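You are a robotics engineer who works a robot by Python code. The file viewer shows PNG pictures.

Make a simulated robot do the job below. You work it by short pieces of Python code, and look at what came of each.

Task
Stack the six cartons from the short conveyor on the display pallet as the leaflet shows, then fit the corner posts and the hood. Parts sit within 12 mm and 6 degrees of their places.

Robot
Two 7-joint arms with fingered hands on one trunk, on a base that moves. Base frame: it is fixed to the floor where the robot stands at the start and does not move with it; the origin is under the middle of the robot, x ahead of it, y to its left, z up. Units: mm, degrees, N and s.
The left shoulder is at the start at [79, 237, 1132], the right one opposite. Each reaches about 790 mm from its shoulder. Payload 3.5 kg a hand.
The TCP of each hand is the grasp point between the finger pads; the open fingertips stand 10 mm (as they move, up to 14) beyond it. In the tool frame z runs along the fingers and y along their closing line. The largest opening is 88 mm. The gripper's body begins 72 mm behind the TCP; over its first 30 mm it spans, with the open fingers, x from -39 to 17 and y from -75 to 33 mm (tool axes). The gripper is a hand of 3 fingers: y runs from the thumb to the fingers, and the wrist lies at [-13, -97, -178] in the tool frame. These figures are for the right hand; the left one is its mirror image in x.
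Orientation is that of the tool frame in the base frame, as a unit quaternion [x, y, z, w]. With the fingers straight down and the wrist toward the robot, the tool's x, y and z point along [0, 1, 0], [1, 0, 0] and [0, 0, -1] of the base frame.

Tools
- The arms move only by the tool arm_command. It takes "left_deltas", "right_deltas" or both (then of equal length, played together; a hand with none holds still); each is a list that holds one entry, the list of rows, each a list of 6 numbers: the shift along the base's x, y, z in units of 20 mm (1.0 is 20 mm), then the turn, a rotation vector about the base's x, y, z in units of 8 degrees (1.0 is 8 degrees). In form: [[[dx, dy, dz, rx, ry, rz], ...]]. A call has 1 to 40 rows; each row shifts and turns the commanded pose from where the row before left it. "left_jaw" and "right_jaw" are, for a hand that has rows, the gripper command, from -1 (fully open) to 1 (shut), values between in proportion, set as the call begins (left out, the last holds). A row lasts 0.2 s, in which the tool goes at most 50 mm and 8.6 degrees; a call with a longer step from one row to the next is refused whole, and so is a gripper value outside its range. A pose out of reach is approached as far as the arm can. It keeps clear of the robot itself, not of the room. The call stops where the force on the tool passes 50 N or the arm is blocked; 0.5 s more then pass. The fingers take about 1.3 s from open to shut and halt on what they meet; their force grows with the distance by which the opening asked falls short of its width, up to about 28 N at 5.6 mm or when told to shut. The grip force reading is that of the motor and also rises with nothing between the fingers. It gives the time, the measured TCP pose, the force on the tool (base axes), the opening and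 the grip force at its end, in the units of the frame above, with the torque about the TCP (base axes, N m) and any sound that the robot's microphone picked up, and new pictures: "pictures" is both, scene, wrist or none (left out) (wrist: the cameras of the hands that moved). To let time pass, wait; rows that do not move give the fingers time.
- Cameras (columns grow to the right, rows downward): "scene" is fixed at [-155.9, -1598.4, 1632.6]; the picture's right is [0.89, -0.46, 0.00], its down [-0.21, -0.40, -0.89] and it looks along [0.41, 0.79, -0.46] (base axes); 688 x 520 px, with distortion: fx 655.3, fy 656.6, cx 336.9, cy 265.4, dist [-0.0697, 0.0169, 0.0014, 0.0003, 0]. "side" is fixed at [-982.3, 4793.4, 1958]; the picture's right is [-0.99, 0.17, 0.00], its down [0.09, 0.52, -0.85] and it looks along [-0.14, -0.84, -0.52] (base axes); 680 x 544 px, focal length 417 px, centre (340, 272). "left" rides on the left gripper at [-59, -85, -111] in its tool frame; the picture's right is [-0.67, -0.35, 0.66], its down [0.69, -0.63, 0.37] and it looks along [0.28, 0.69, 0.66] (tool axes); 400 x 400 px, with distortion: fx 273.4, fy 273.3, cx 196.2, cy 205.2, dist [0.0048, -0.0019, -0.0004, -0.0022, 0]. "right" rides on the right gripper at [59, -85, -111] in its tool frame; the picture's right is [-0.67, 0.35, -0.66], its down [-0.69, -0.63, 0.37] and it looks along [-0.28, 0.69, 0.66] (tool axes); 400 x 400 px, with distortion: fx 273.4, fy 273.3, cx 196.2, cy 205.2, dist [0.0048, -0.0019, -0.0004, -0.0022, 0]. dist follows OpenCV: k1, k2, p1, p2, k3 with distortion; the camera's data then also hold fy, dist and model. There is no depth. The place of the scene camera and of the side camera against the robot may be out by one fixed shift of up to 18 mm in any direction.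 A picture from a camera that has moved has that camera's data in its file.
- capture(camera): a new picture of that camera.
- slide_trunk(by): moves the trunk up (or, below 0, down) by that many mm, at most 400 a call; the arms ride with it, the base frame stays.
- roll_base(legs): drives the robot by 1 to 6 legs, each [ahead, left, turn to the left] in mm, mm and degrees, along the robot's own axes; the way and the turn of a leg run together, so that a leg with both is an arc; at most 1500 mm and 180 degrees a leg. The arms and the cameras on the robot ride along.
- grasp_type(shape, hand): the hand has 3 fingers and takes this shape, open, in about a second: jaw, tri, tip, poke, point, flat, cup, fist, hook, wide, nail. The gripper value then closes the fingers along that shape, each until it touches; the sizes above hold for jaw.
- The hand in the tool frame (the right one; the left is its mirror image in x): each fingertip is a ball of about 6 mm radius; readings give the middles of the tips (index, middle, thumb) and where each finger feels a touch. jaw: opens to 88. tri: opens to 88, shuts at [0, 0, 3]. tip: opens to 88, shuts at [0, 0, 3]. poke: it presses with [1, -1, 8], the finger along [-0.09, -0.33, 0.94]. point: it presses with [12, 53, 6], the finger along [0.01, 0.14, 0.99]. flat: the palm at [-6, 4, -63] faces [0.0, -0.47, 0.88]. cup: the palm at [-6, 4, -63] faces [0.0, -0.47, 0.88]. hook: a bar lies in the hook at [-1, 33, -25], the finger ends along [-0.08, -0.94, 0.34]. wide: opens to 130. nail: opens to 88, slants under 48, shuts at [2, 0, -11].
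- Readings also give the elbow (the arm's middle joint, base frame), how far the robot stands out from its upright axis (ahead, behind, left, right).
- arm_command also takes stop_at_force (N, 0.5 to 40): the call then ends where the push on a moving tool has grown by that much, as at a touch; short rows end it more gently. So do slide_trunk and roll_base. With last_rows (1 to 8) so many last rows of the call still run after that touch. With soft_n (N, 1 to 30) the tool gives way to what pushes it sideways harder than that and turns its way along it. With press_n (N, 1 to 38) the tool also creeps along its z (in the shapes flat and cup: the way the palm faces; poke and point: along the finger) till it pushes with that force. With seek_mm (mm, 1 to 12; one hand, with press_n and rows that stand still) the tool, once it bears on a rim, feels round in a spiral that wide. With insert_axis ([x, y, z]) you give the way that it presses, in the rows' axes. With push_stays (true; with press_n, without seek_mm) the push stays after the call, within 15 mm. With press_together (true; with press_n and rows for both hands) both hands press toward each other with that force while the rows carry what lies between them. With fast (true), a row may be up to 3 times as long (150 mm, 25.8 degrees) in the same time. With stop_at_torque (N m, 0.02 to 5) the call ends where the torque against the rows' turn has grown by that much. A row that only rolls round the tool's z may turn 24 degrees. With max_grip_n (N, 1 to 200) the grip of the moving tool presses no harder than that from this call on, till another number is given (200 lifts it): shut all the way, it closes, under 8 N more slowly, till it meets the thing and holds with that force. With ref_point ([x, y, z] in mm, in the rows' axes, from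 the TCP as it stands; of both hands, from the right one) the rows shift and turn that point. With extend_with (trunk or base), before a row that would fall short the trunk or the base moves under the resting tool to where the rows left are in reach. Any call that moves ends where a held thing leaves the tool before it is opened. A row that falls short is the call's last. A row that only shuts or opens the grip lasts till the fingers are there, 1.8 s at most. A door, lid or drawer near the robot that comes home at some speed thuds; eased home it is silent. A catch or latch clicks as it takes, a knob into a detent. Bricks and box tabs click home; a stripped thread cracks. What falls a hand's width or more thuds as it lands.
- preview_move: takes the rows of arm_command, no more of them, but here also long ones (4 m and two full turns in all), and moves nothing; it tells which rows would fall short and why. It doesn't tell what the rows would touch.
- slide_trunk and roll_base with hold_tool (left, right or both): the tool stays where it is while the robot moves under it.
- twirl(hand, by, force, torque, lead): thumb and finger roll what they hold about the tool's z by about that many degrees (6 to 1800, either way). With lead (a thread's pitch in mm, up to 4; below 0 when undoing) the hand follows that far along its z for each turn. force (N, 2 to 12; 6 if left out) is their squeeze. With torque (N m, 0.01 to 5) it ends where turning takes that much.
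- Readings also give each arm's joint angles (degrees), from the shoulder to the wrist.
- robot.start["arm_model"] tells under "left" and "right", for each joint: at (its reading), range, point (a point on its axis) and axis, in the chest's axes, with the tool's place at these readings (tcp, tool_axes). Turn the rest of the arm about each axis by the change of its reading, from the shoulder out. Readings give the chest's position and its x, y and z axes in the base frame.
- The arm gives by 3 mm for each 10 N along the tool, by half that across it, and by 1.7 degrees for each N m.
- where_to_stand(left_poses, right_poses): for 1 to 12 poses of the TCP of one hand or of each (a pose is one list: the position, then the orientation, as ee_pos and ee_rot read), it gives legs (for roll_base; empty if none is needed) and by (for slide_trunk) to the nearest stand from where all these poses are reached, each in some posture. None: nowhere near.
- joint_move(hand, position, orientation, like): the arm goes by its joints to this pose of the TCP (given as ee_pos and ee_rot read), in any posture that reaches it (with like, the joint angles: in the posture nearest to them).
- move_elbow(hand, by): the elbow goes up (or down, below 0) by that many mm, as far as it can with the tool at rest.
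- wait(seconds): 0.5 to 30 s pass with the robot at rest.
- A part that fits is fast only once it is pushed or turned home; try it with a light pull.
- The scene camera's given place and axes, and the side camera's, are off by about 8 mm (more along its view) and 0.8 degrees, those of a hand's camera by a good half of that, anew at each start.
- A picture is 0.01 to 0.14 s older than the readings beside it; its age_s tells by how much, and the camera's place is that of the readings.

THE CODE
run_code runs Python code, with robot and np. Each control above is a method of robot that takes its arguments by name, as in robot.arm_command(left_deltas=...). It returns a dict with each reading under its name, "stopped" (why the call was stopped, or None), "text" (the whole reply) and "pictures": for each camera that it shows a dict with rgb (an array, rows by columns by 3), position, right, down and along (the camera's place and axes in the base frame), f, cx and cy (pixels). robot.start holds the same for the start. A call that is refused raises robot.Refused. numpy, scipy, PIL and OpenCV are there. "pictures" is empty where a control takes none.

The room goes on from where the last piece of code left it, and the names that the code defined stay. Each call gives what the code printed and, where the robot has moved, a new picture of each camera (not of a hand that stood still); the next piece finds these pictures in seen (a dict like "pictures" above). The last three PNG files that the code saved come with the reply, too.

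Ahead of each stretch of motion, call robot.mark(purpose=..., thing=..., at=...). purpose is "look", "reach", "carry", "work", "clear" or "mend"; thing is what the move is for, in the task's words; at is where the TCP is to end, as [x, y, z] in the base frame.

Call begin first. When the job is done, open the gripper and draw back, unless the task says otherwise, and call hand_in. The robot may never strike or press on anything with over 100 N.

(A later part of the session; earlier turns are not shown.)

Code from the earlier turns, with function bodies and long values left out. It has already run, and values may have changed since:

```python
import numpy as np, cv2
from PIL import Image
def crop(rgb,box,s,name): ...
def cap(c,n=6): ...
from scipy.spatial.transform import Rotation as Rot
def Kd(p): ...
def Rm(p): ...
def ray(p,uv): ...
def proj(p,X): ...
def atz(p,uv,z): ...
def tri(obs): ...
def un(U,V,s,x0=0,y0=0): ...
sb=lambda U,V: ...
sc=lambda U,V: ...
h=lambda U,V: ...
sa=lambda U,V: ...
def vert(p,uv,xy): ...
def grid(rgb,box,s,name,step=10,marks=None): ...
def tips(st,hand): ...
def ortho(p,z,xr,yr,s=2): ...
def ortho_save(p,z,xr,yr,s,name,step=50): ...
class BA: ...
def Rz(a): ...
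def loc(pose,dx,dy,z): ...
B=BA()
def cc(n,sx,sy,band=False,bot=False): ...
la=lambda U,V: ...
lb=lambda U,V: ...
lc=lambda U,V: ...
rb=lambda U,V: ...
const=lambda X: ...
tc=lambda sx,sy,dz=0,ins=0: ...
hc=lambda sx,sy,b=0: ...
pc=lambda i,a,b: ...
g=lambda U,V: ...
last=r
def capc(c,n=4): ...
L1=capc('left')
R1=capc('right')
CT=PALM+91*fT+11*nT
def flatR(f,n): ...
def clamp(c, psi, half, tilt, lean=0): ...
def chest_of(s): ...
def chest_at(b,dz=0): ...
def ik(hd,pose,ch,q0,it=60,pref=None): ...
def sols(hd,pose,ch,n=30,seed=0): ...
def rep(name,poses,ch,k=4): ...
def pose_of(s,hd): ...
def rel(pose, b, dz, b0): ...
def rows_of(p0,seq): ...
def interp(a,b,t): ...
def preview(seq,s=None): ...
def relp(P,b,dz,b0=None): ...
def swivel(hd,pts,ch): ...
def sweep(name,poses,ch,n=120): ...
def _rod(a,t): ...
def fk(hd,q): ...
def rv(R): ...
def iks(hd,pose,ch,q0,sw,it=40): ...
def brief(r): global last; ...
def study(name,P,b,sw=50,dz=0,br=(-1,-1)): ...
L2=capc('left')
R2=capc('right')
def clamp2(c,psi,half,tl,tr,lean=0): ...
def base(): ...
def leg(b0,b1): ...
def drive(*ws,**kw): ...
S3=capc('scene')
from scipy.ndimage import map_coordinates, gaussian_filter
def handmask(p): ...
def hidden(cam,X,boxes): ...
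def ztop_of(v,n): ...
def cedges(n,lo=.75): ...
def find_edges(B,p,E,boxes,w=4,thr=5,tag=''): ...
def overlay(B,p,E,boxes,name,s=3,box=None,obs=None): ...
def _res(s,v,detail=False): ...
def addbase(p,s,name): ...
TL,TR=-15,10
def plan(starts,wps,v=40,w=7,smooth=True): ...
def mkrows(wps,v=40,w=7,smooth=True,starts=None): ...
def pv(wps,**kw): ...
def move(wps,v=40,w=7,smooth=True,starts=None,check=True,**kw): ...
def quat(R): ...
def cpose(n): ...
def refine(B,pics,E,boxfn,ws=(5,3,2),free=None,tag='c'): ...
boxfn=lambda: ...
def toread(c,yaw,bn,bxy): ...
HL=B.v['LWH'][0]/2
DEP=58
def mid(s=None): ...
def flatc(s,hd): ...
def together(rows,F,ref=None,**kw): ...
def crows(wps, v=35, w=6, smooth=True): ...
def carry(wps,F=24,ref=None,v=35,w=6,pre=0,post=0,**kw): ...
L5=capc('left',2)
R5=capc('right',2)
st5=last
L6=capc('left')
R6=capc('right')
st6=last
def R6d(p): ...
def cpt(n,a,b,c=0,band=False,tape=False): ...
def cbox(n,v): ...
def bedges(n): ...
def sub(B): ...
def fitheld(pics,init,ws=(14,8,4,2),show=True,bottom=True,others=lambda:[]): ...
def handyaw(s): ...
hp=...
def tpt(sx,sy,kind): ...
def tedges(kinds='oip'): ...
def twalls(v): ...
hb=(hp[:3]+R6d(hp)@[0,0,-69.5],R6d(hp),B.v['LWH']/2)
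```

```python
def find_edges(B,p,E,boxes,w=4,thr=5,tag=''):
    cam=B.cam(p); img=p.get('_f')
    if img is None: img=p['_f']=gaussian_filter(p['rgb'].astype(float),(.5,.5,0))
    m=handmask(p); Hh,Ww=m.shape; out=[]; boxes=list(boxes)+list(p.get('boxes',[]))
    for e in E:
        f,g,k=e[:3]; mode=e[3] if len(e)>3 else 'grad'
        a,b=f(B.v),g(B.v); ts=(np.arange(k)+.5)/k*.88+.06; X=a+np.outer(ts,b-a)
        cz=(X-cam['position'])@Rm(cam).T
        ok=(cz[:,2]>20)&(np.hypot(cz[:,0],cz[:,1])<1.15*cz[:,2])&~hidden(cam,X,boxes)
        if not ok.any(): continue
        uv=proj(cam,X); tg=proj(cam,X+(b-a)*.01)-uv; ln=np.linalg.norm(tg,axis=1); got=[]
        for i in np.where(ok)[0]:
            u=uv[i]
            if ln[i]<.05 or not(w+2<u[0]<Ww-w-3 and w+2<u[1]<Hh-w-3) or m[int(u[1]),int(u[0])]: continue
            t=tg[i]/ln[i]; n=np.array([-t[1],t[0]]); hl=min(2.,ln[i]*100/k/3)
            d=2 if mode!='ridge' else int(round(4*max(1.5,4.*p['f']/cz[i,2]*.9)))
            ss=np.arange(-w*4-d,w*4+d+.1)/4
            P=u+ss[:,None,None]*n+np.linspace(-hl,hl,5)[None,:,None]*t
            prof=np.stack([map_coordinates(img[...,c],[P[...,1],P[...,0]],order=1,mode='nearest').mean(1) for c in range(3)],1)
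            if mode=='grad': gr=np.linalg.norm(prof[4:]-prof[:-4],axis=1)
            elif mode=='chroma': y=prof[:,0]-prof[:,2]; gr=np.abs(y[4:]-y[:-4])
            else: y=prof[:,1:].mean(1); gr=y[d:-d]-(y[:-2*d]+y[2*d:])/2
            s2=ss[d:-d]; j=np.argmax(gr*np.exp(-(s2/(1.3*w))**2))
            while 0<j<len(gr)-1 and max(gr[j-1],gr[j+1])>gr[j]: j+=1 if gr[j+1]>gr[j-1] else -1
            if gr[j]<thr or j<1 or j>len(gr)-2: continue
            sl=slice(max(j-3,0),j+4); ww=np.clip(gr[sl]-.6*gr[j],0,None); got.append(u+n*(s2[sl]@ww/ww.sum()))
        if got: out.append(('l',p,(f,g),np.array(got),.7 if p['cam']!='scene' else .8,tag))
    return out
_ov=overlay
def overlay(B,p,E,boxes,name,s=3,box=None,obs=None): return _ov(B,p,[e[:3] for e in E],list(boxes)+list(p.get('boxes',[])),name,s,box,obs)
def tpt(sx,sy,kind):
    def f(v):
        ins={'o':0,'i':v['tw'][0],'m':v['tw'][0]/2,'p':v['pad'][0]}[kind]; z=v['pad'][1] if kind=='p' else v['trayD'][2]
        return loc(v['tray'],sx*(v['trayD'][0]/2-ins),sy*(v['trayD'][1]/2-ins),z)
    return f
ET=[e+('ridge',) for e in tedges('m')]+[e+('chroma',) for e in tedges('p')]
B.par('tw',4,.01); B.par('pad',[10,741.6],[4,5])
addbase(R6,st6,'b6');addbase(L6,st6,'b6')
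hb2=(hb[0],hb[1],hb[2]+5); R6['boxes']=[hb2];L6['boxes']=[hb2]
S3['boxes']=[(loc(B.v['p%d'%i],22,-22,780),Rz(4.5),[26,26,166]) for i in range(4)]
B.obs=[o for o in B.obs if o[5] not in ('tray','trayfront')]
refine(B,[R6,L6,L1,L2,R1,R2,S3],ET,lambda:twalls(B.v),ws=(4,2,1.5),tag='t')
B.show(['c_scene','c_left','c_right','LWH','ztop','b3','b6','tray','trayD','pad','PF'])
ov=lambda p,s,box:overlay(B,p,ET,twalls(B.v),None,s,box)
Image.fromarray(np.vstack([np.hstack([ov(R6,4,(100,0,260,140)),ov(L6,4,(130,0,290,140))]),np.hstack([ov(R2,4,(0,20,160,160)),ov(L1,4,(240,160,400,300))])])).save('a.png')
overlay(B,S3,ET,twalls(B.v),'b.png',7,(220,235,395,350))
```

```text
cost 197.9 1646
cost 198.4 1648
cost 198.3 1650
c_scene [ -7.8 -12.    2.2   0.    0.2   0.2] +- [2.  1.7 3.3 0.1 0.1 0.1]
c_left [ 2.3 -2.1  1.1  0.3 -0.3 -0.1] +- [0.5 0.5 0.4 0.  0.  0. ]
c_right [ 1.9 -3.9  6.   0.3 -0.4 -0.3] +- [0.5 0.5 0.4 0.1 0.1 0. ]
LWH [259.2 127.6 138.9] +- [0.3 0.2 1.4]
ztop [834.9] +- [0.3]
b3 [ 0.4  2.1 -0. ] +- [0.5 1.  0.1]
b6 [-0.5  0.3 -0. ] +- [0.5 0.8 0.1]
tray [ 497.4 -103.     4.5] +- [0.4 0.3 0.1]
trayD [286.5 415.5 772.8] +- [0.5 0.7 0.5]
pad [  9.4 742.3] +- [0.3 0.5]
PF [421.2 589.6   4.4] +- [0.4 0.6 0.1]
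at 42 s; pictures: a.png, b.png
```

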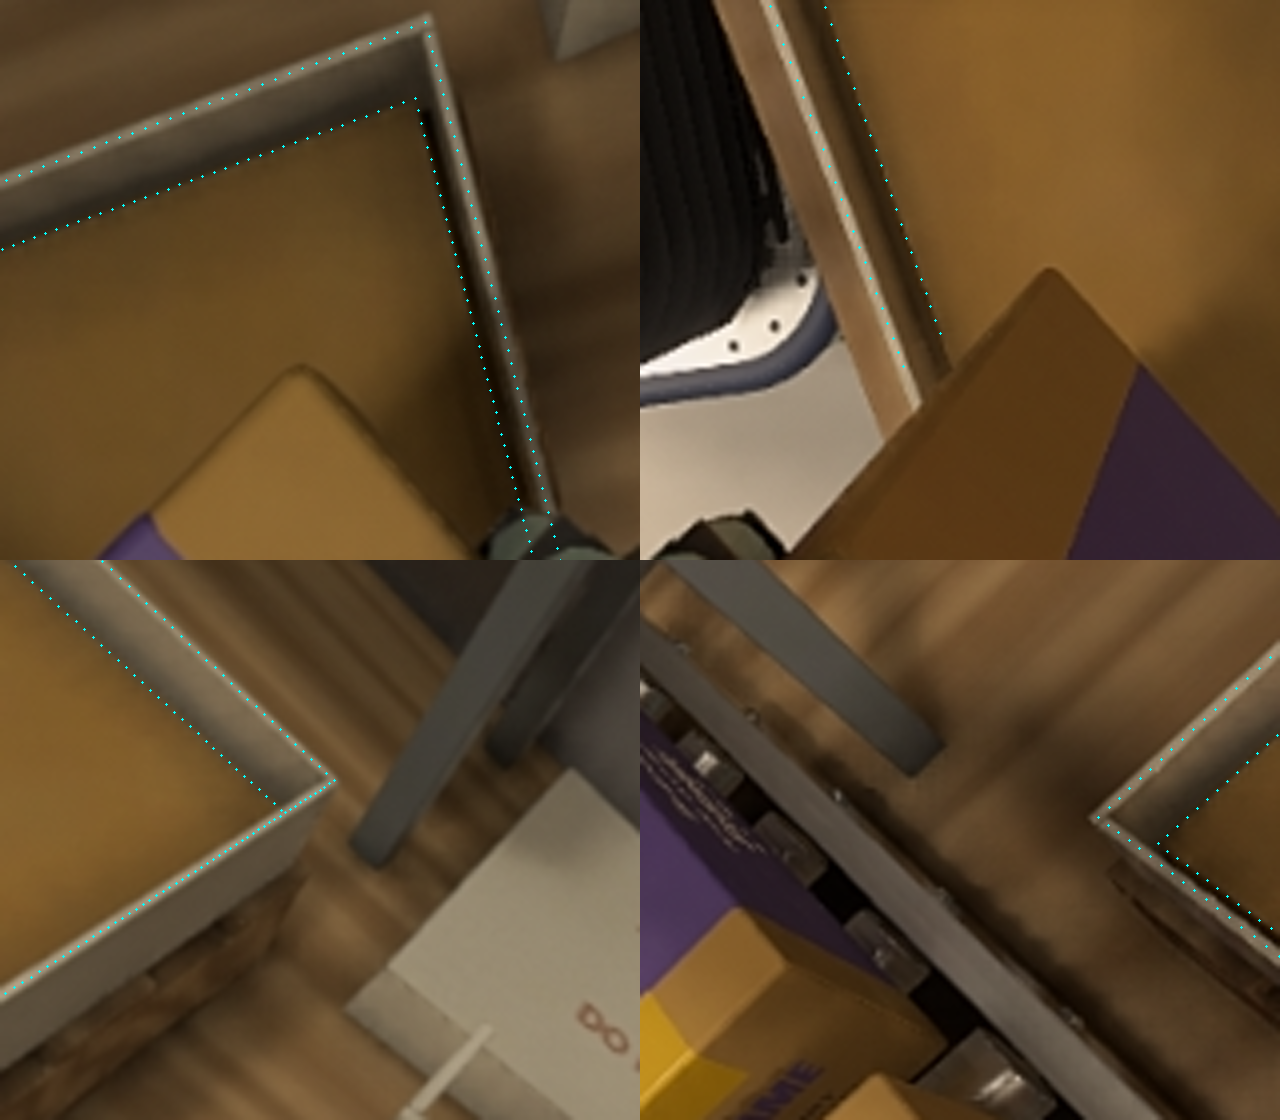

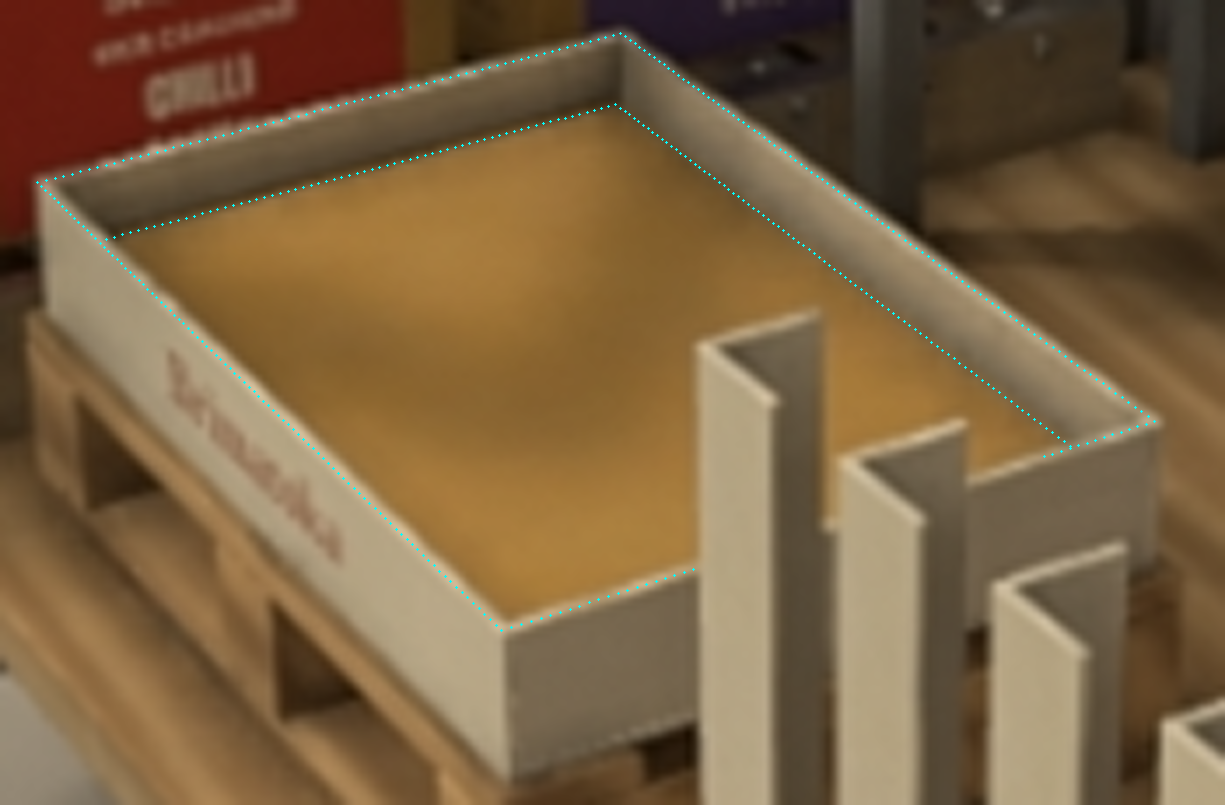

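```python
def slot(dx,dy,layer,along_y):
    t=B.v['tray']; z=B.v['pad'][1]+layer*B.v['LWH'][2]
    return np.r_[loc(t,dx,dy,z),t[2]-(90 if along_y else 0)]
def goto(hp,tgt,dz,via=(),**kw):
    dR=np.degrees(Rot.from_matrix(Rz(tgt[3])@R6d(hp).T).as_rotvec()); d=tgt[:3]+[0,0,dz]-hp[:3]
    print('shift',d.round(1),'turn',dR.round(1))
    wps=[np.r_[d+np.array(o,float),dR] for o in via]+[np.r_[d,dR]]
    return carry(wps,ref=hp[:3],**kw)
T1=slot(65.8,65.5,1,True); print(T1)
robot.mark(purpose='carry',thing='sesame carton (purple), bottom layer back left',at=[570,-120,886])
m6=mid()[0]
r=goto(hp,T1,48,via=[(-10,-10,20)])
L7=capc('left');R7=capc('right');st7=last
hp7=fitheld([L7,R7],np.r_[T1[:3]+[0,0,48],T1[3],0,0],ws=(10,6,3,2))
addbase(R7,st7,'b6');addbase(L7,st7,'b6')
def pbox(hp,g=5): return (hp[:3]+R6d(hp)@[0,0,-B.v['LWH'][2]/2],R6d(hp),B.v['LWH']/2+g)
L7['boxes']=[pbox(hp7)];R7['boxes']=[pbox(hp7)]
Image.fromarray(np.hstack([ov(L7,2,None),ov(R7,2,None)])).save('b.png')
```

```text
[557.89468731 -32.53854207 881.16538848 -85.501716  ]
shift [148.4 158.8 -74.5] turn [ -2.    6.4 -26.3]
t 44.3 stopped: None base [9.0, 107.1, -8.3] chest [-4.9, 109.8, 1231.3]
  l [566.0, 48.0, 938.3] F [-1.0, 4.7, 2.3] T [0.31, 0.19, -0.11] q [74, 25, -69, 45, -96, 92, -73] elb [380, 326, 1159]
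  r [559.3, -109.9, 946.7] F [-3.0, -6.8, 18.0] T [-1.34, -0.14, -0.15] q [64, 37, -50, 57, 117, -96, 129] elb [264, -281, 1138]
  | left_touch: [-, [11.4, 83.0, -8.1], -]
  | right_touch: [[7.9, 79.7, -14.2], [-11.2, 85.7, -11.5], -]
  | left joints allow a turn about the tool's z of: [190.0, -10.0]
  | right joints allow a turn about the tool's z of: [20.0, -130.0]
  mid [552.9 -32.5 880.9] 252.5 [[-9.3, 87.5, 4.8], [10.6, 95.2, 6.6], [-34.0, 50.3, -0.1]] [[9.1, 86.1, 7.4], [-10.5, 95.6, 1.5], [34.3, 50.7, 0.4]]
cost 628.0 84
cost 289.7 82
cost 73.4 73
cost 30.9 69
held [555.3 -33.3 927.3 -85.2   3.2   2.7] [0.1 0.2 0.2 0.1 0.1 0.1]
at 44 s; pictures: scene, right, left, side, a.png, b.png
```

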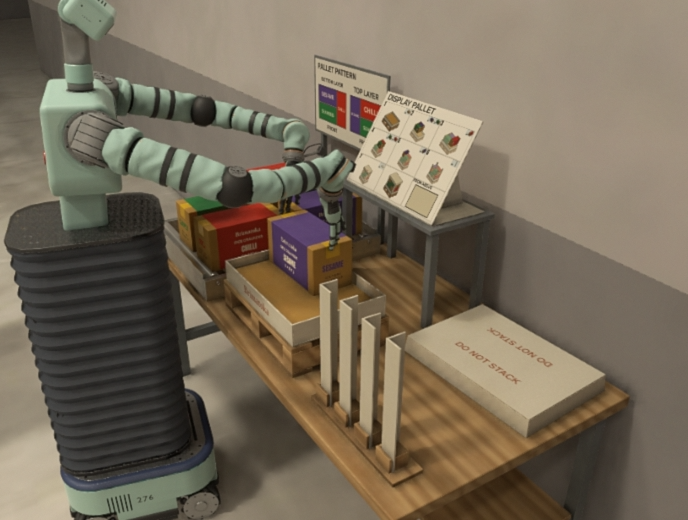

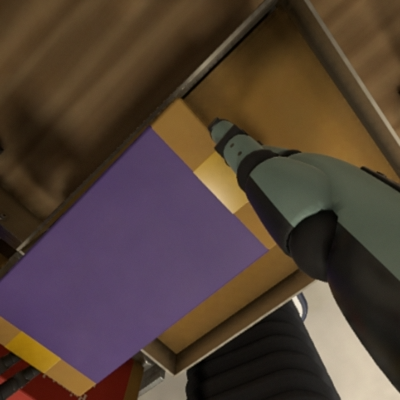

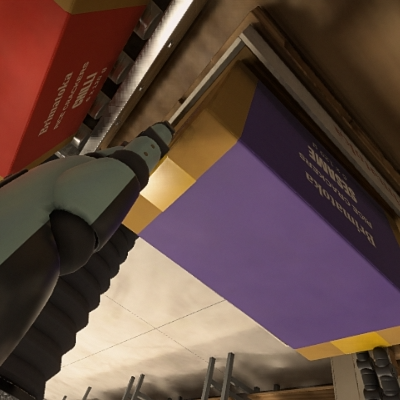

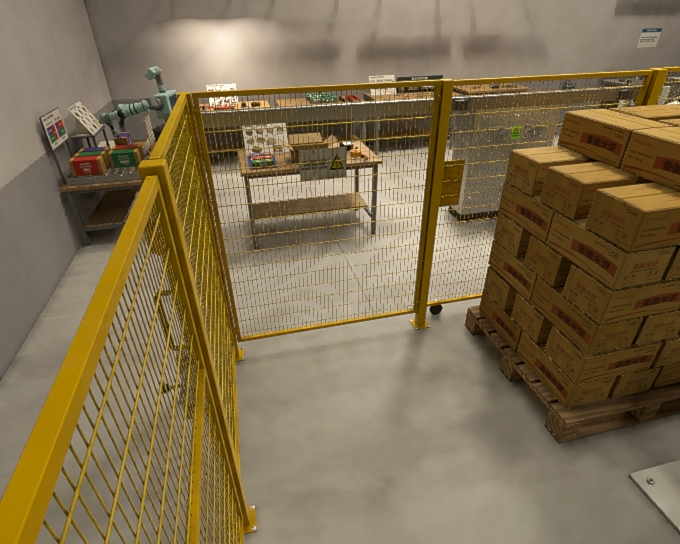

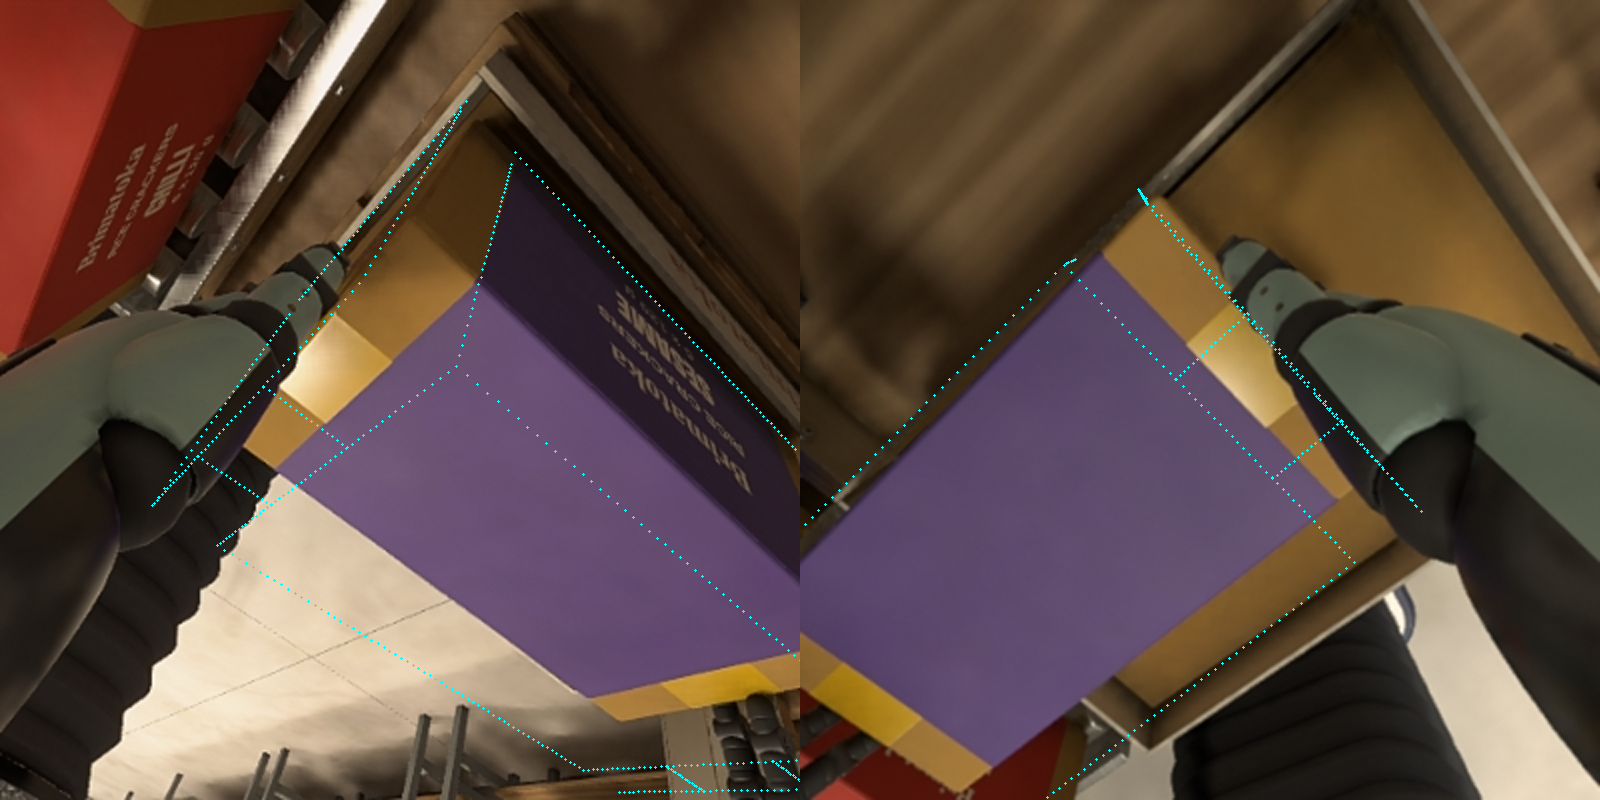

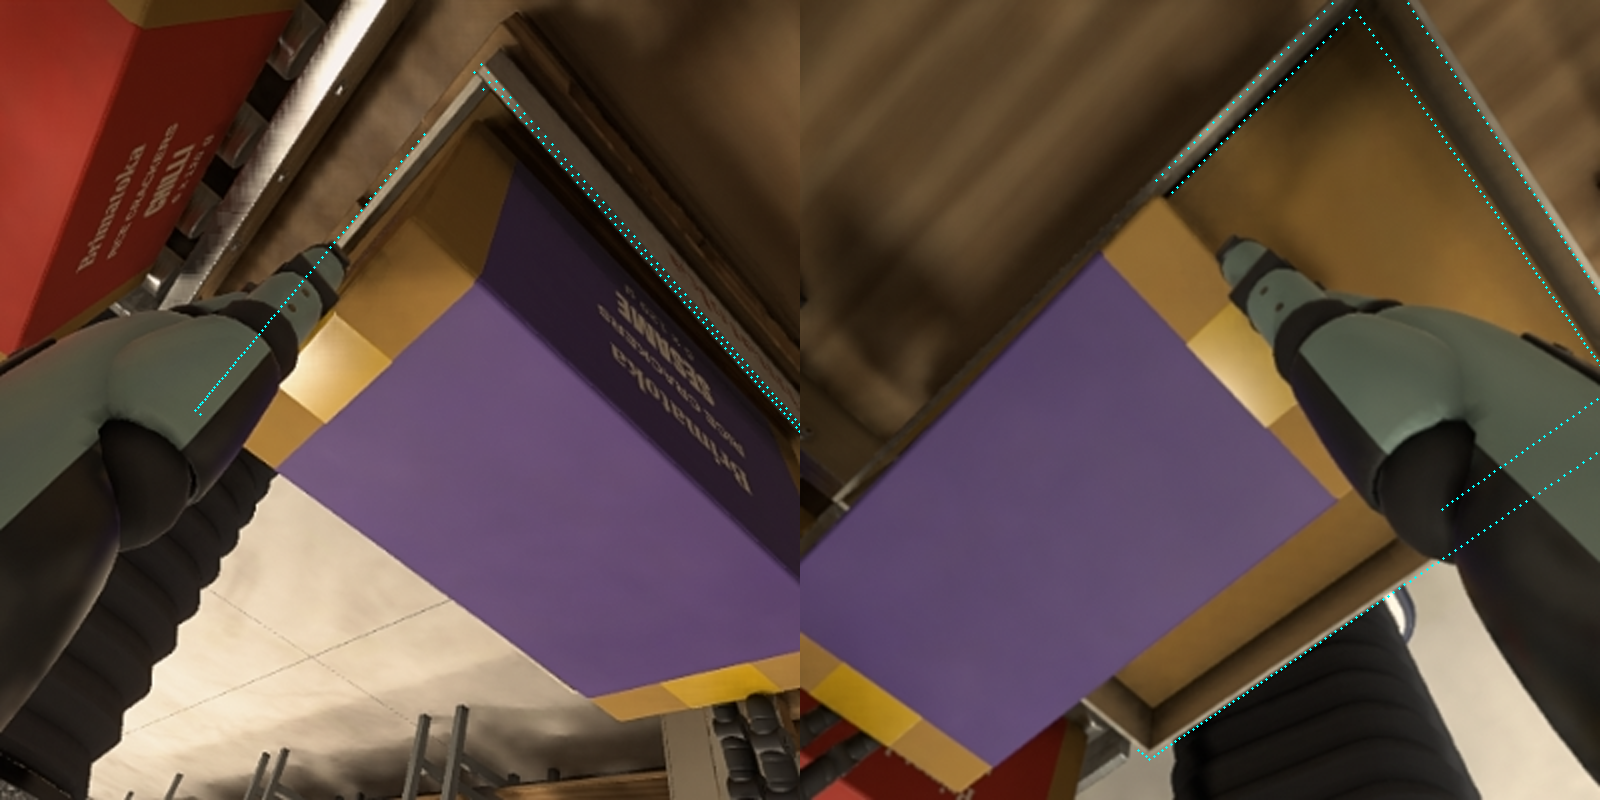

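```python
print(last['text'])
S7=capc('scene')
hp7=fitheld([L7,R7],np.r_[T1[:3]+[0,0,0],T1[3],0,0],ws=(12,8,4,2,2),bottom=False)
print(T1)
for hd in ('left','right'): print(hd,tips(last,hd).round(1).tolist())
grid(S7['rgb'],(220,140,400,350),5,'b.png')
```

```text
time_s: 44.3
left_ee_pos: [566.0, 48.0, 938.3]
left_ee_rot: [-0.131, 0.84, -0.508, -0.14]
left_ft_force: [-1.0, 4.7, 2.3]
left_ft_torque: [0.31, 0.19, -0.11]
left_opening: 80.7
left_grip_force: 0.2
left_shape: flat
left_fingertips: [[-9.3, 78.9, -17.5], [10.6, 84.9, -12.3], [-34.0, 48.4, -39.4]]
left_touch: [-, [11.4, 83.0, -8.1], -]
left_joint angles: [74.3, 25.2, -69.2, 45.3, -96.0, 91.8, -72.8]
left_elbow: [380.4, 326.5, 1158.9]
right_ee_pos: [559.3, -109.9, 946.7]
right_ee_rot: [0.864, 0.051, 0.009, -0.501]
right_ft_force: [-3.0, -6.8, 18.0]
right_ft_torque: [-1.34, -0.14, -0.15]
right_opening: 80.3
right_grip_force: 0.0
right_shape: flat
right_fingertips: [[9.1, 76.4, -15.9], [-10.5, 87.6, -16.7], [34.3, 48.5, -38.8]]
right_touch: [[7.9, 79.7, -14.2], [-11.2, 85.7, -11.5], -]
right_joint angles: [63.5, 36.9, -49.9, 56.7, 116.9, -95.6, 129.3]
right_elbow: [264.4, -281.2, 1138.3]
left joints allow a turn about the tool's z of: [190.0, -10.0]
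right joints allow a turn about the tool's z of: [20.0, -130.0]
trunk travel left (down, up): [-307.0, 148.0]
robot x, y, heading: [9.0, 107.1, -8.3]
stands out: [675.0, 258.0, 338.0, 422.0]
chest position: [-4.9, 109.8, 1231.3]
chest axes: [[0.9877, -0.1448, -0.0595], [0.1451, 0.9894, 0.0005], [0.0588, -0.0092, 0.9982]]
cost 0.0 6
cost 0.0 6
cost 0.0 6
cost 0.0 6
cost 0.0 6
held [557.9 -32.5 881.2 -85.5   0.    0. ] [20. 20. 20.  8.  8.  8.]
[557.89468731 -32.53854207 881.16538848 -85.501716  ]
left [[547.8, 99.8, 878.2], [526.7, 96.3, 878.4], [584.0, 107.5, 903.8]]
right [[576.3, -160.6, 889.2], [558.0, -168.4, 878.6], [599.5, -164.7, 926.4]]
at 44 s; pictures: a.png, b.png
```

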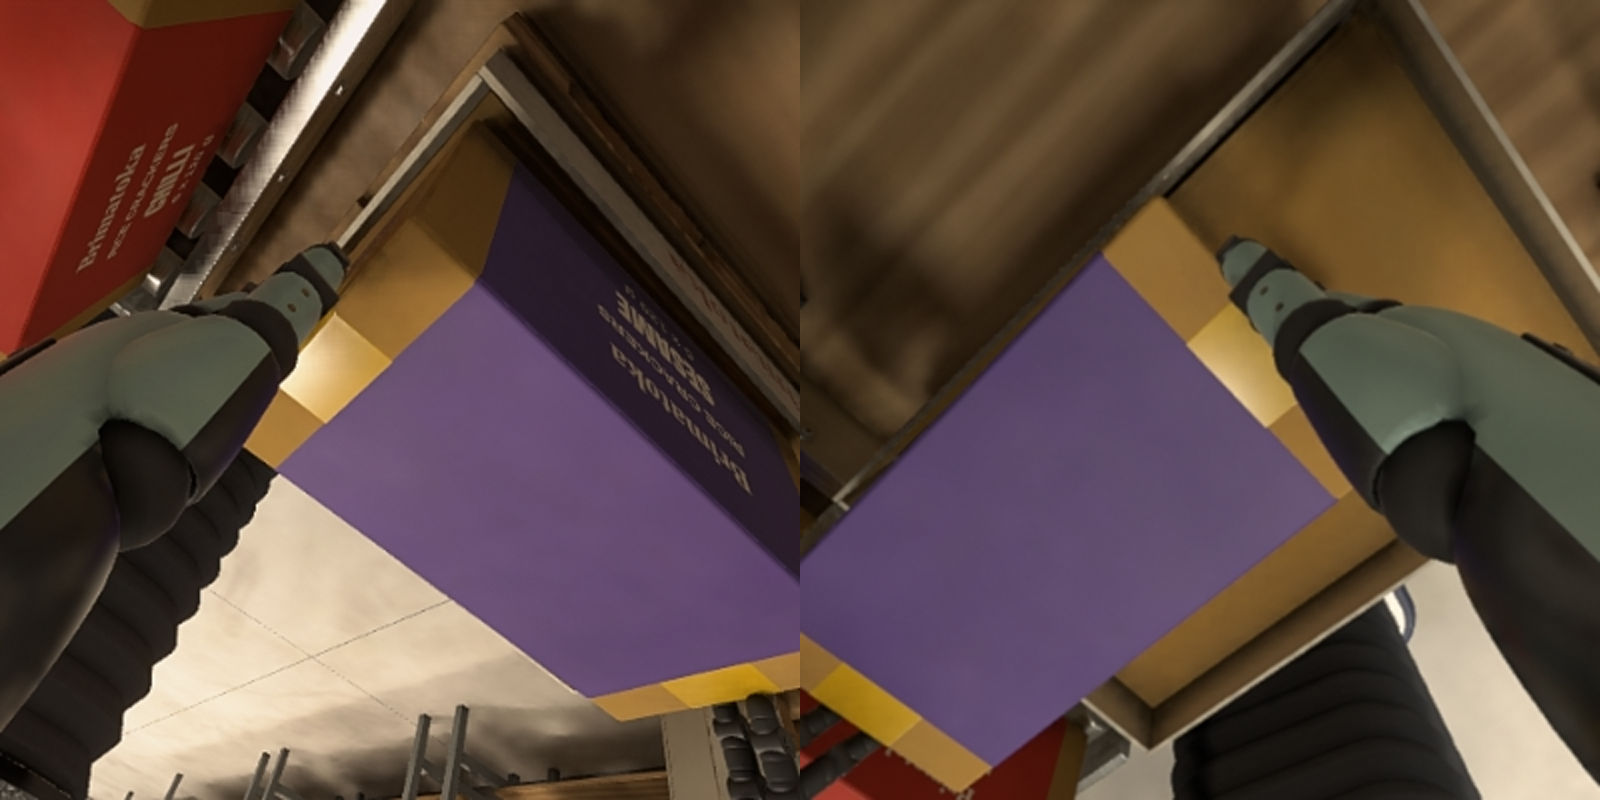

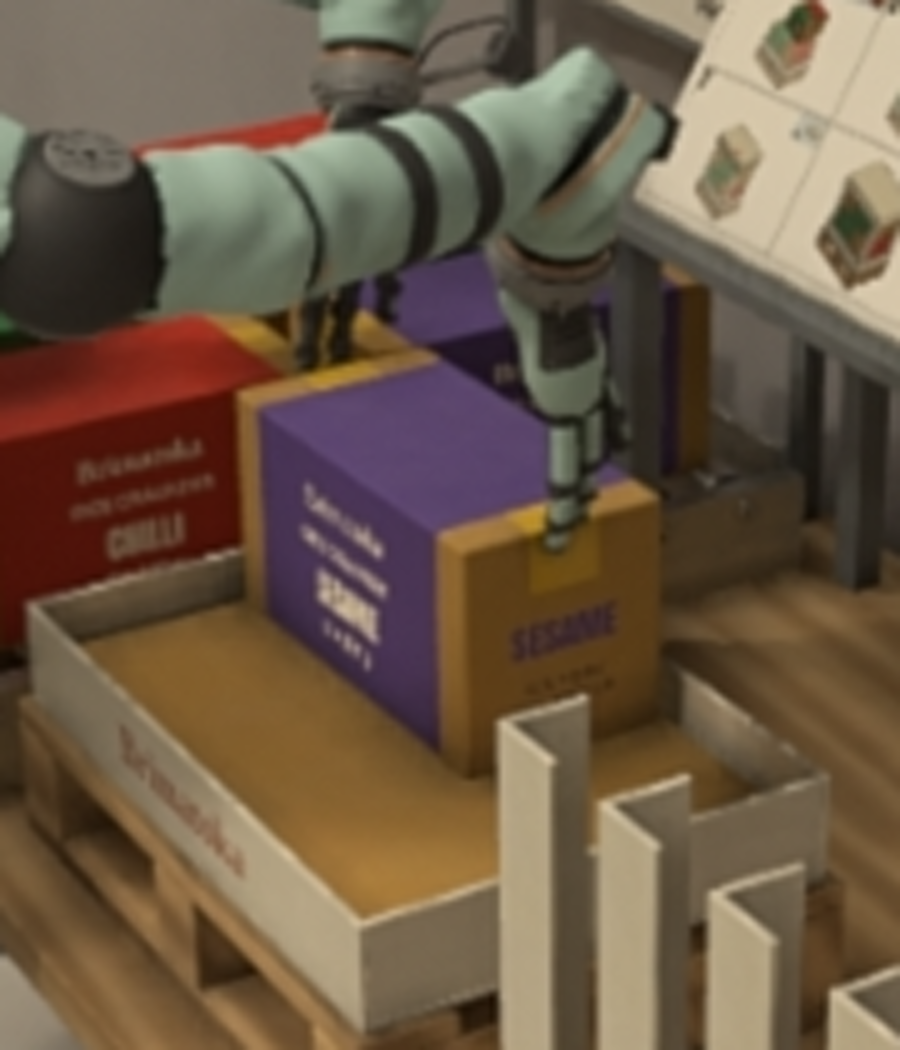

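```python
L7.pop('boxes');R7.pop('boxes')
hp7=fitheld([L7,R7],np.r_[T1[:3],T1[3],0,0],ws=(12,8,4,2,2),bottom=False)
def intray(p):
    t=B.v['tray']; d=Rz(-t[2])@np.r_[p[:2]-t[:2],0]; return d[:2].round(1),round(((p[3] if len(p)>3 else p[2])-t[2]+45)%90-45,1)
print(intray(hp7))
L7['boxes']=[pbox(hp7,3)];R7['boxes']=[pbox(hp7,3)]
L7.pop('base');R7.pop('base');addbase(R7,st7,'b7');addbase(L7,st7,'b7')
refine(B,[L7,R7],ET,lambda:twalls(B.v),ws=(4,2,1.5),tag='t')
B.show(['c_left','c_right','b6','b7','tray','trayD','pad'])
Image.fromarray(np.hstack([ov(L7,2,None),ov(R7,2,None)])).save('b.png')
```

```text
cost 700.2 158
cost 166.1 167
cost 94.9 174
cost 86.6 176
cost 85.2 175
held [553.  -36.5 882.8 -84.2   0.8  -0. ] [0.1 0.1 0.1 0.1 0.1 0.1]
(array([60.6, 62. ]), np.float64(1.3))
cost 256.7 1762
cost 240.5 1761
cost 236.5 1759
c_left [ 2.6 -1.7 -0.1  0.2 -0.2 -0.1] +- [0.5 0.4 0.4 0.  0.  0. ]
c_right [ 2.1 -4.4  5.3  0.5 -0.5 -0.2] +- [0.4 0.5 0.4 0.1 0.1 0. ]
b6 [-0.   1.  -0.1] +- [0.5 0.8 0.1]
b7 [-1.1  1.6  0.1] +- [0.5 0.8 0.1]
tray [ 497.7 -103.4    4.6] +- [0.4 0.2 0.1]
trayD [284.8 416.  772.8] +- [0.4 0.5 0.4]
pad [  9.3 742.1] +- [0.2 0.5]
at 44 s; pictures: a.png, b.png
```

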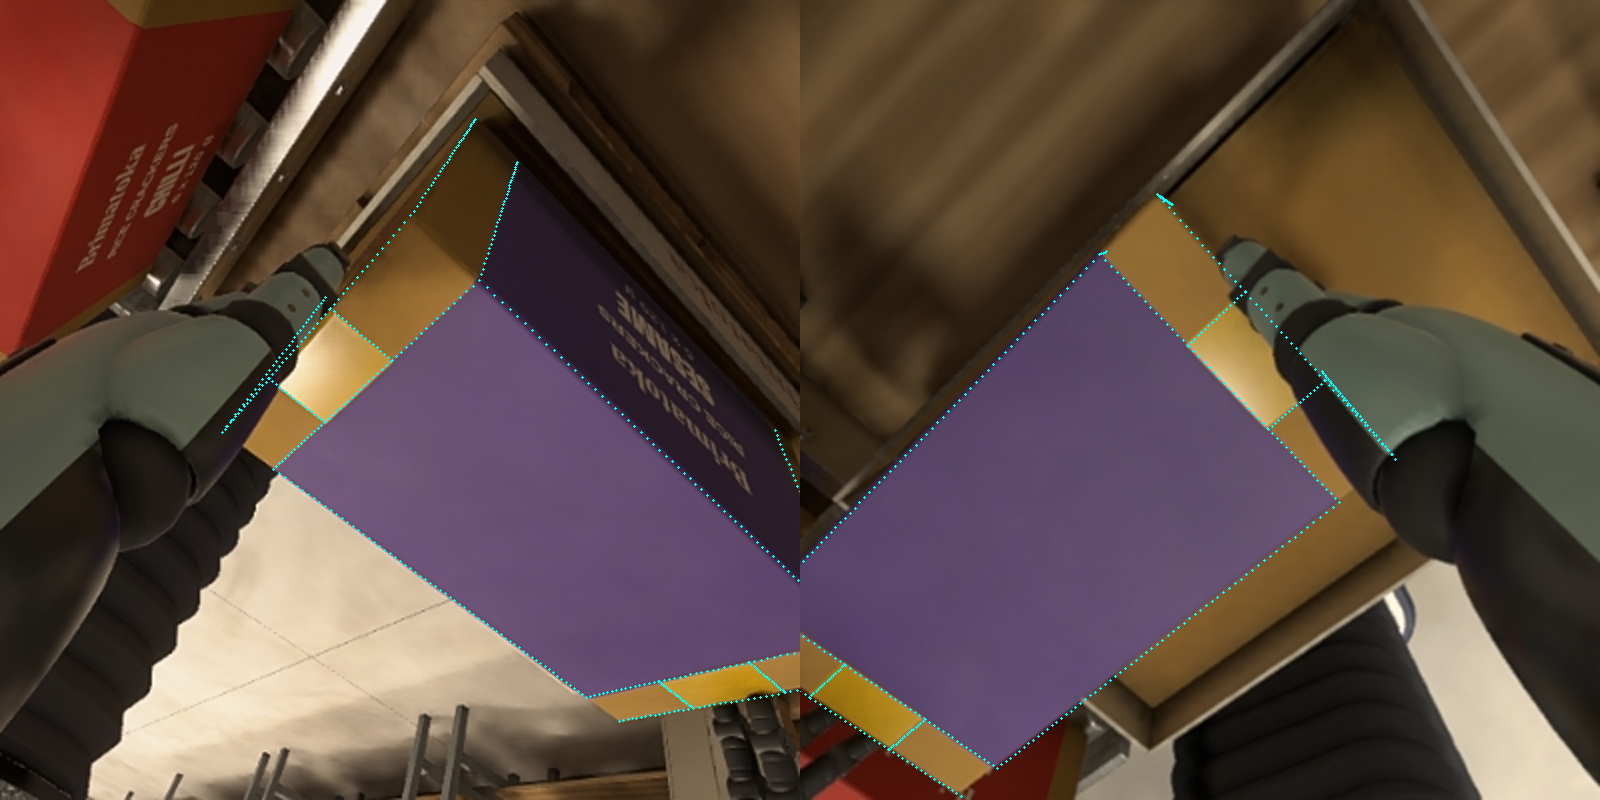

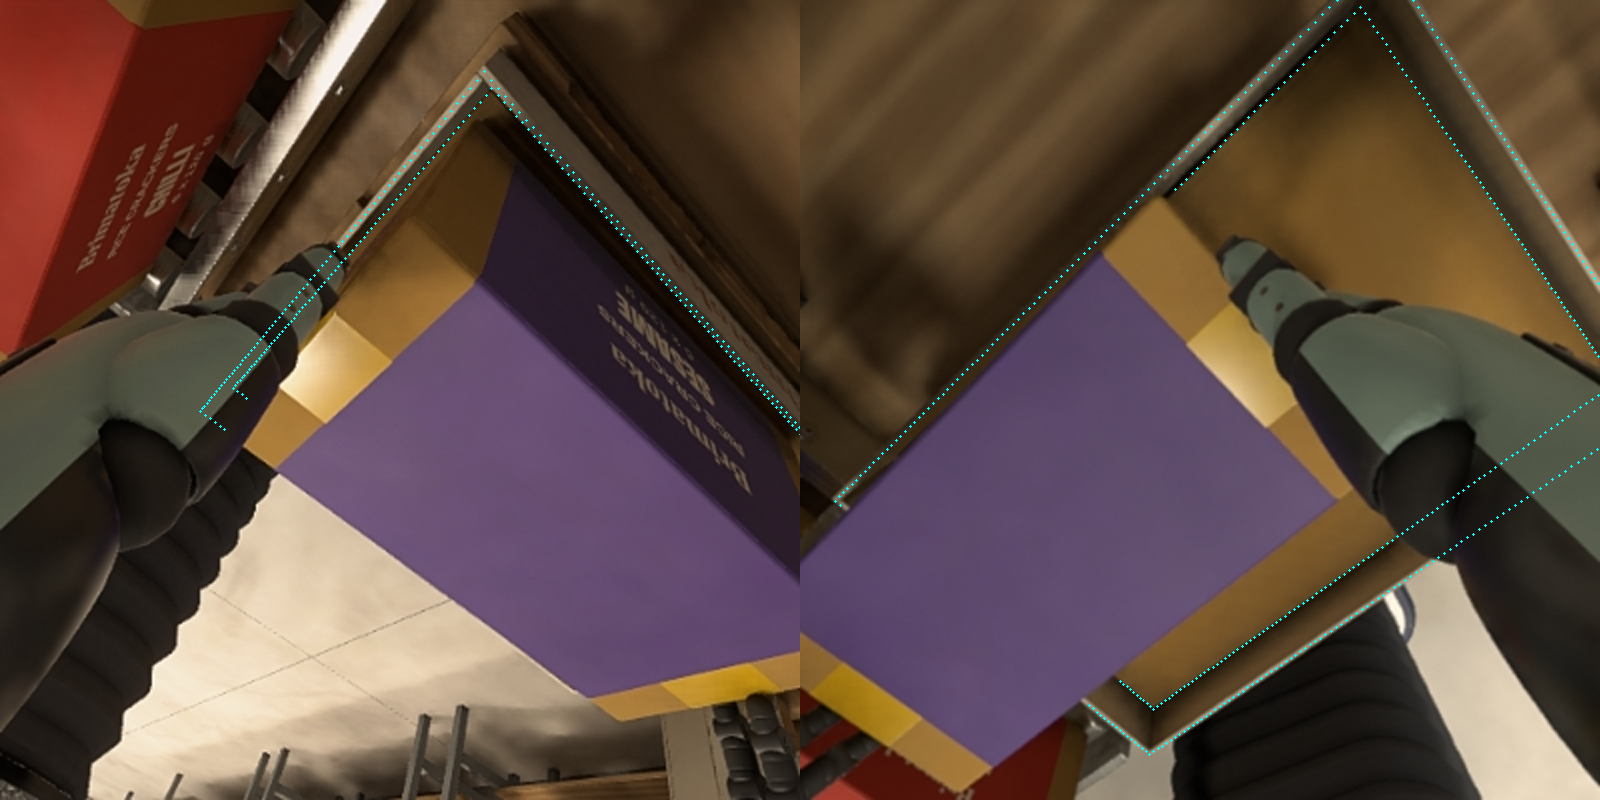

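```python
LEAN=4
def shifted(P,d): return {h_:(P[h_][0]+np.array(d[h_] if isinstance(d,dict) else d,float),P[h_][1]) for h_ in P}
def now(): return {h_:pose_of(last,h_) for h_ in ('left','right')}
def outward(a):
    y=handyaw(last); u=np.array([np.cos(np.radians(y)),np.sin(np.radians(y)),0]); return {'left':-a*u,'right':a*u}
c=hp7[:3].copy(); psi=hp7[3]+90
G=clamp2(c-[0,0,DEP],psi,HL+5,TL,TR,LEAN)
robot.mark(purpose='mend',thing='sesame carton (purple), slipped onto the pad 6 mm short',at=G['right'][0].round().tolist())
w1=shifted(shifted(now(),{'left':[0,0,3],'right':[0,0,10]}),outward(6))
r=move([w1,clamp2(c+[0,0,4],psi,HL+13,TL,TR,LEAN),clamp2(c-[0,0,DEP-5],psi,HL+12,TL,TR,LEAN)],v=14,w=3)
print(mid())
```

```text
t 47.7 stopped: None base [9.1, 107.2, -8.3] chest [-0.7, 109.5, 1230.9]
  l [560.3, 62.6, 892.8] F [-0.1, 0.4, 0.4] T [-0.01, 0.01, -0.02] q [65, 31, -66, 59, -98, 76, -65] elb [364, 375, 1122]
  r [550.8, -135.3, 892.5] F [0.2, 0.1, 0.2] T [-0.02, -0.02, 0.01] q [54, 36, -43, 51, 116, -87, 110] elb [240, -287, 1098]
  | left joints allow a turn about the tool's z of: [180.0, -30.0]
  | right joints allow a turn about the tool's z of: [20.0, -100.0]
   err l [-0.1 -2.  -2.6] [-0.4 -0.2  0.2]
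   err r [-0.5  1.6 -4.2] [1.8 0.5 0.2]
(array([552.48974439, -35.83592685, 825.53510042]), np.float64(276.8597234409839))
at 48 s; pictures: scene, right, left, side
```

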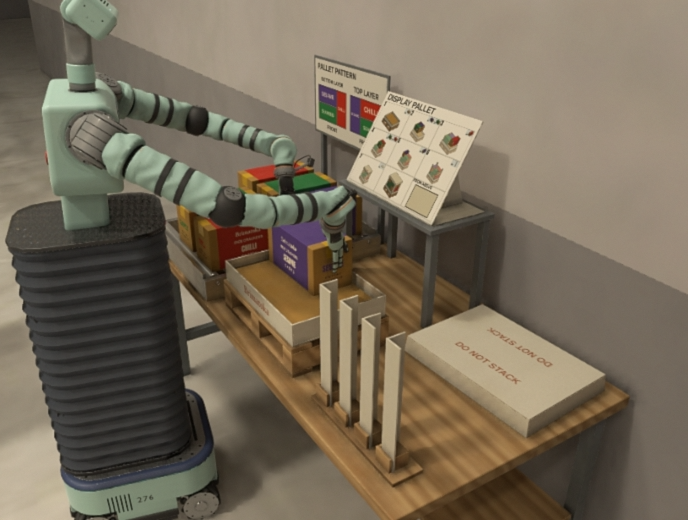

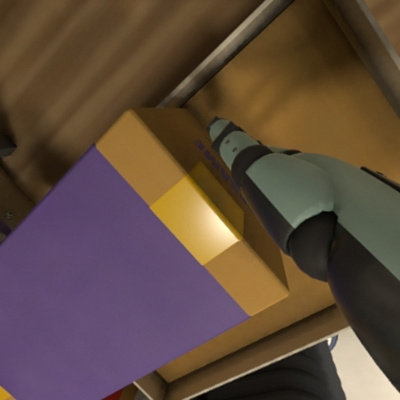

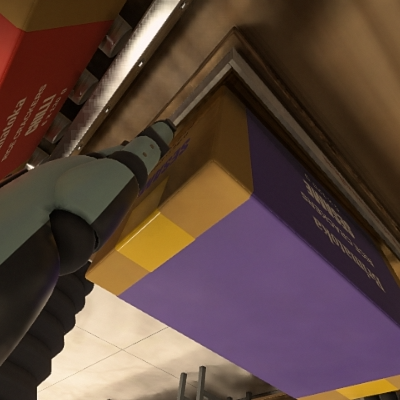

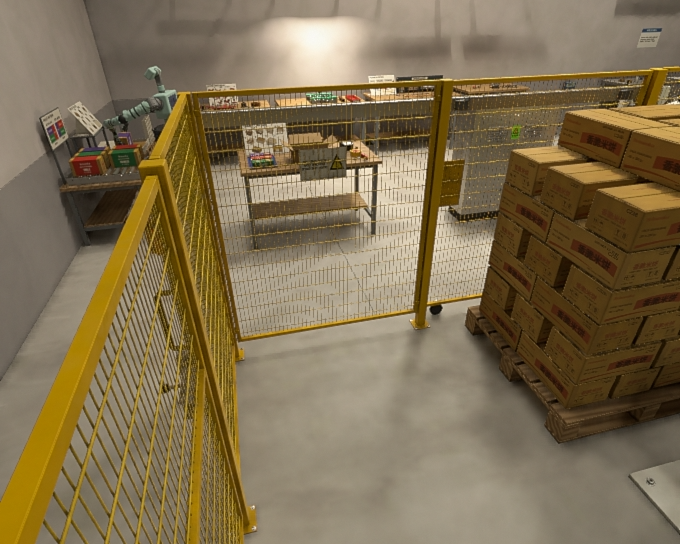

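```python
cnt=[10]
def shots(cams=('left','right'),n=3):
    o=[]
    for c_ in cams:
        p=capc(c_,n)
        if c_!='scene': cnt[0]+=1; addbase(p,last,'b%d'%cnt[0])
        o.append(p)
    return o
PLACED=[]
def sceneboxes(b,names): return twalls(b.v)+[cbox(n,b.v) for n in names]
def measure(pics,name,init,ws=(6,3,2),others=None,show='a.png',bottom=False,sig=(20,20,20,8,8,8)):
    # pose of carton 'name' in the world, with each picture registered on the tray and the placed cartons
    others=[n for n in PLACED if n!=name] if others is None else others
    b=sub(B); b.par(name,init,sig); fr=[name]
    for p in pics:
        if p.get('base'): b.par(p['base'],np.zeros(3),[1.5,1.5,.12]); fr.append(p['base'])
    Eh=[(f,g,2*k) for f,g,k in cedges(name,.75)+(bedges(name) if bottom else [])]
    Eo=ET+sum([cedges(n,.7) for n in others],[])
    for w in ws:
        bx=sceneboxes(b,others+[name]); b.obs=[]
        for p in pics: b.obs+=find_edges(b,p,Eh,bx,w if p['cam']!='scene' else 2)+find_edges(b,p,Eo,bx,min(w,3) if p['cam']!='scene' else 1.5)
        b.solve(fr)
    if show: Image.fromarray(np.hstack([overlay(b,p,Eh+Eo,bx,None,2) for p in pics if p['cam']!='scene'])).save(show)
    print(name,b.v[name].round(1),b.sd[name].round(1),'in tray',intray(b.v[name]),[b.v[n].round(1).tolist() for n in fr[1:]])
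    return b.v[name]
P8=shots(); hp8=measure(P8,'A1',hp7)
r=together([[0]*6]*11,32)
P9=shots(); hp9=measure(P9,'A1',hp8,show='b.png')
```

```text
cost 167.7 202
cost 121.5 208
cost 81.2 209
A1 [553.3 -34.4 884.8 -84.1   0.2  -0.1] [0.1 0.2 0.2 0.1 0.1 0.1] in tray (array([60.9, 64.4]), np.float64(1.3)) [[1.9, 0.3, 0.0], [-0.1, 0.9, 0.0]]
t 50.4 stopped: None base [9.1, 107.2, -8.3] chest [-1.0, 110.4, 1231.9]
  l [560.8, 38.2, 890.7] F [-1.7, 36.4, 1.6] T [1.38, 0.02, 0.16] q [68, 26, -68, 55, -100, 76, -62] elb [367, 348, 1130]
  r [554.2, -110.1, 890.3] F [2.7, -33.8, -1.5] T [-1.33, 0.02, -0.79] q [55, 35, -46, 56, 111, -84, 116] elb [244, -280, 1101]
  | left_touch: [[-9.1, 80.8, -19.5], [10.4, 90.1, -16.0], [-24.7, 26.9, -46.5]]
  | right_touch: [[10.0, 82.0, -20.6], [-8.8, 91.1, -16.8], [28.0, 30.7, -43.9]]
  | left joints allow a turn about the tool's z of: [170.0, -20.0]
  | right joints allow a turn about the tool's z of: [20.0, -110.0]
  mid [553.3 -36.1 825.5] 234.7 [[-9.1, 88.8, -2.2], [9.7, 97.3, -2.9], [-33.0, 50.0, -2.0]] [[10.7, 88.2, -2.9], [-9.7, 97.7, -3.5], [34.4, 48.8, -1.2]]
cost 211.7 160
cost 112.3 168
cost 54.5 162
A1 [551.4 -38.2 887.3 -83.3   0.6   0.9] [0.2 0.2 0.2 0.1 0.1 0.1] in tray (array([58.7, 60.7]), np.float64(2.1)) [[-1.5, -2.8, 0.3], [-1.1, -1.4, 0.1]]
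at 50 s; pictures: scene, right, left, side, a.png, b.png
```

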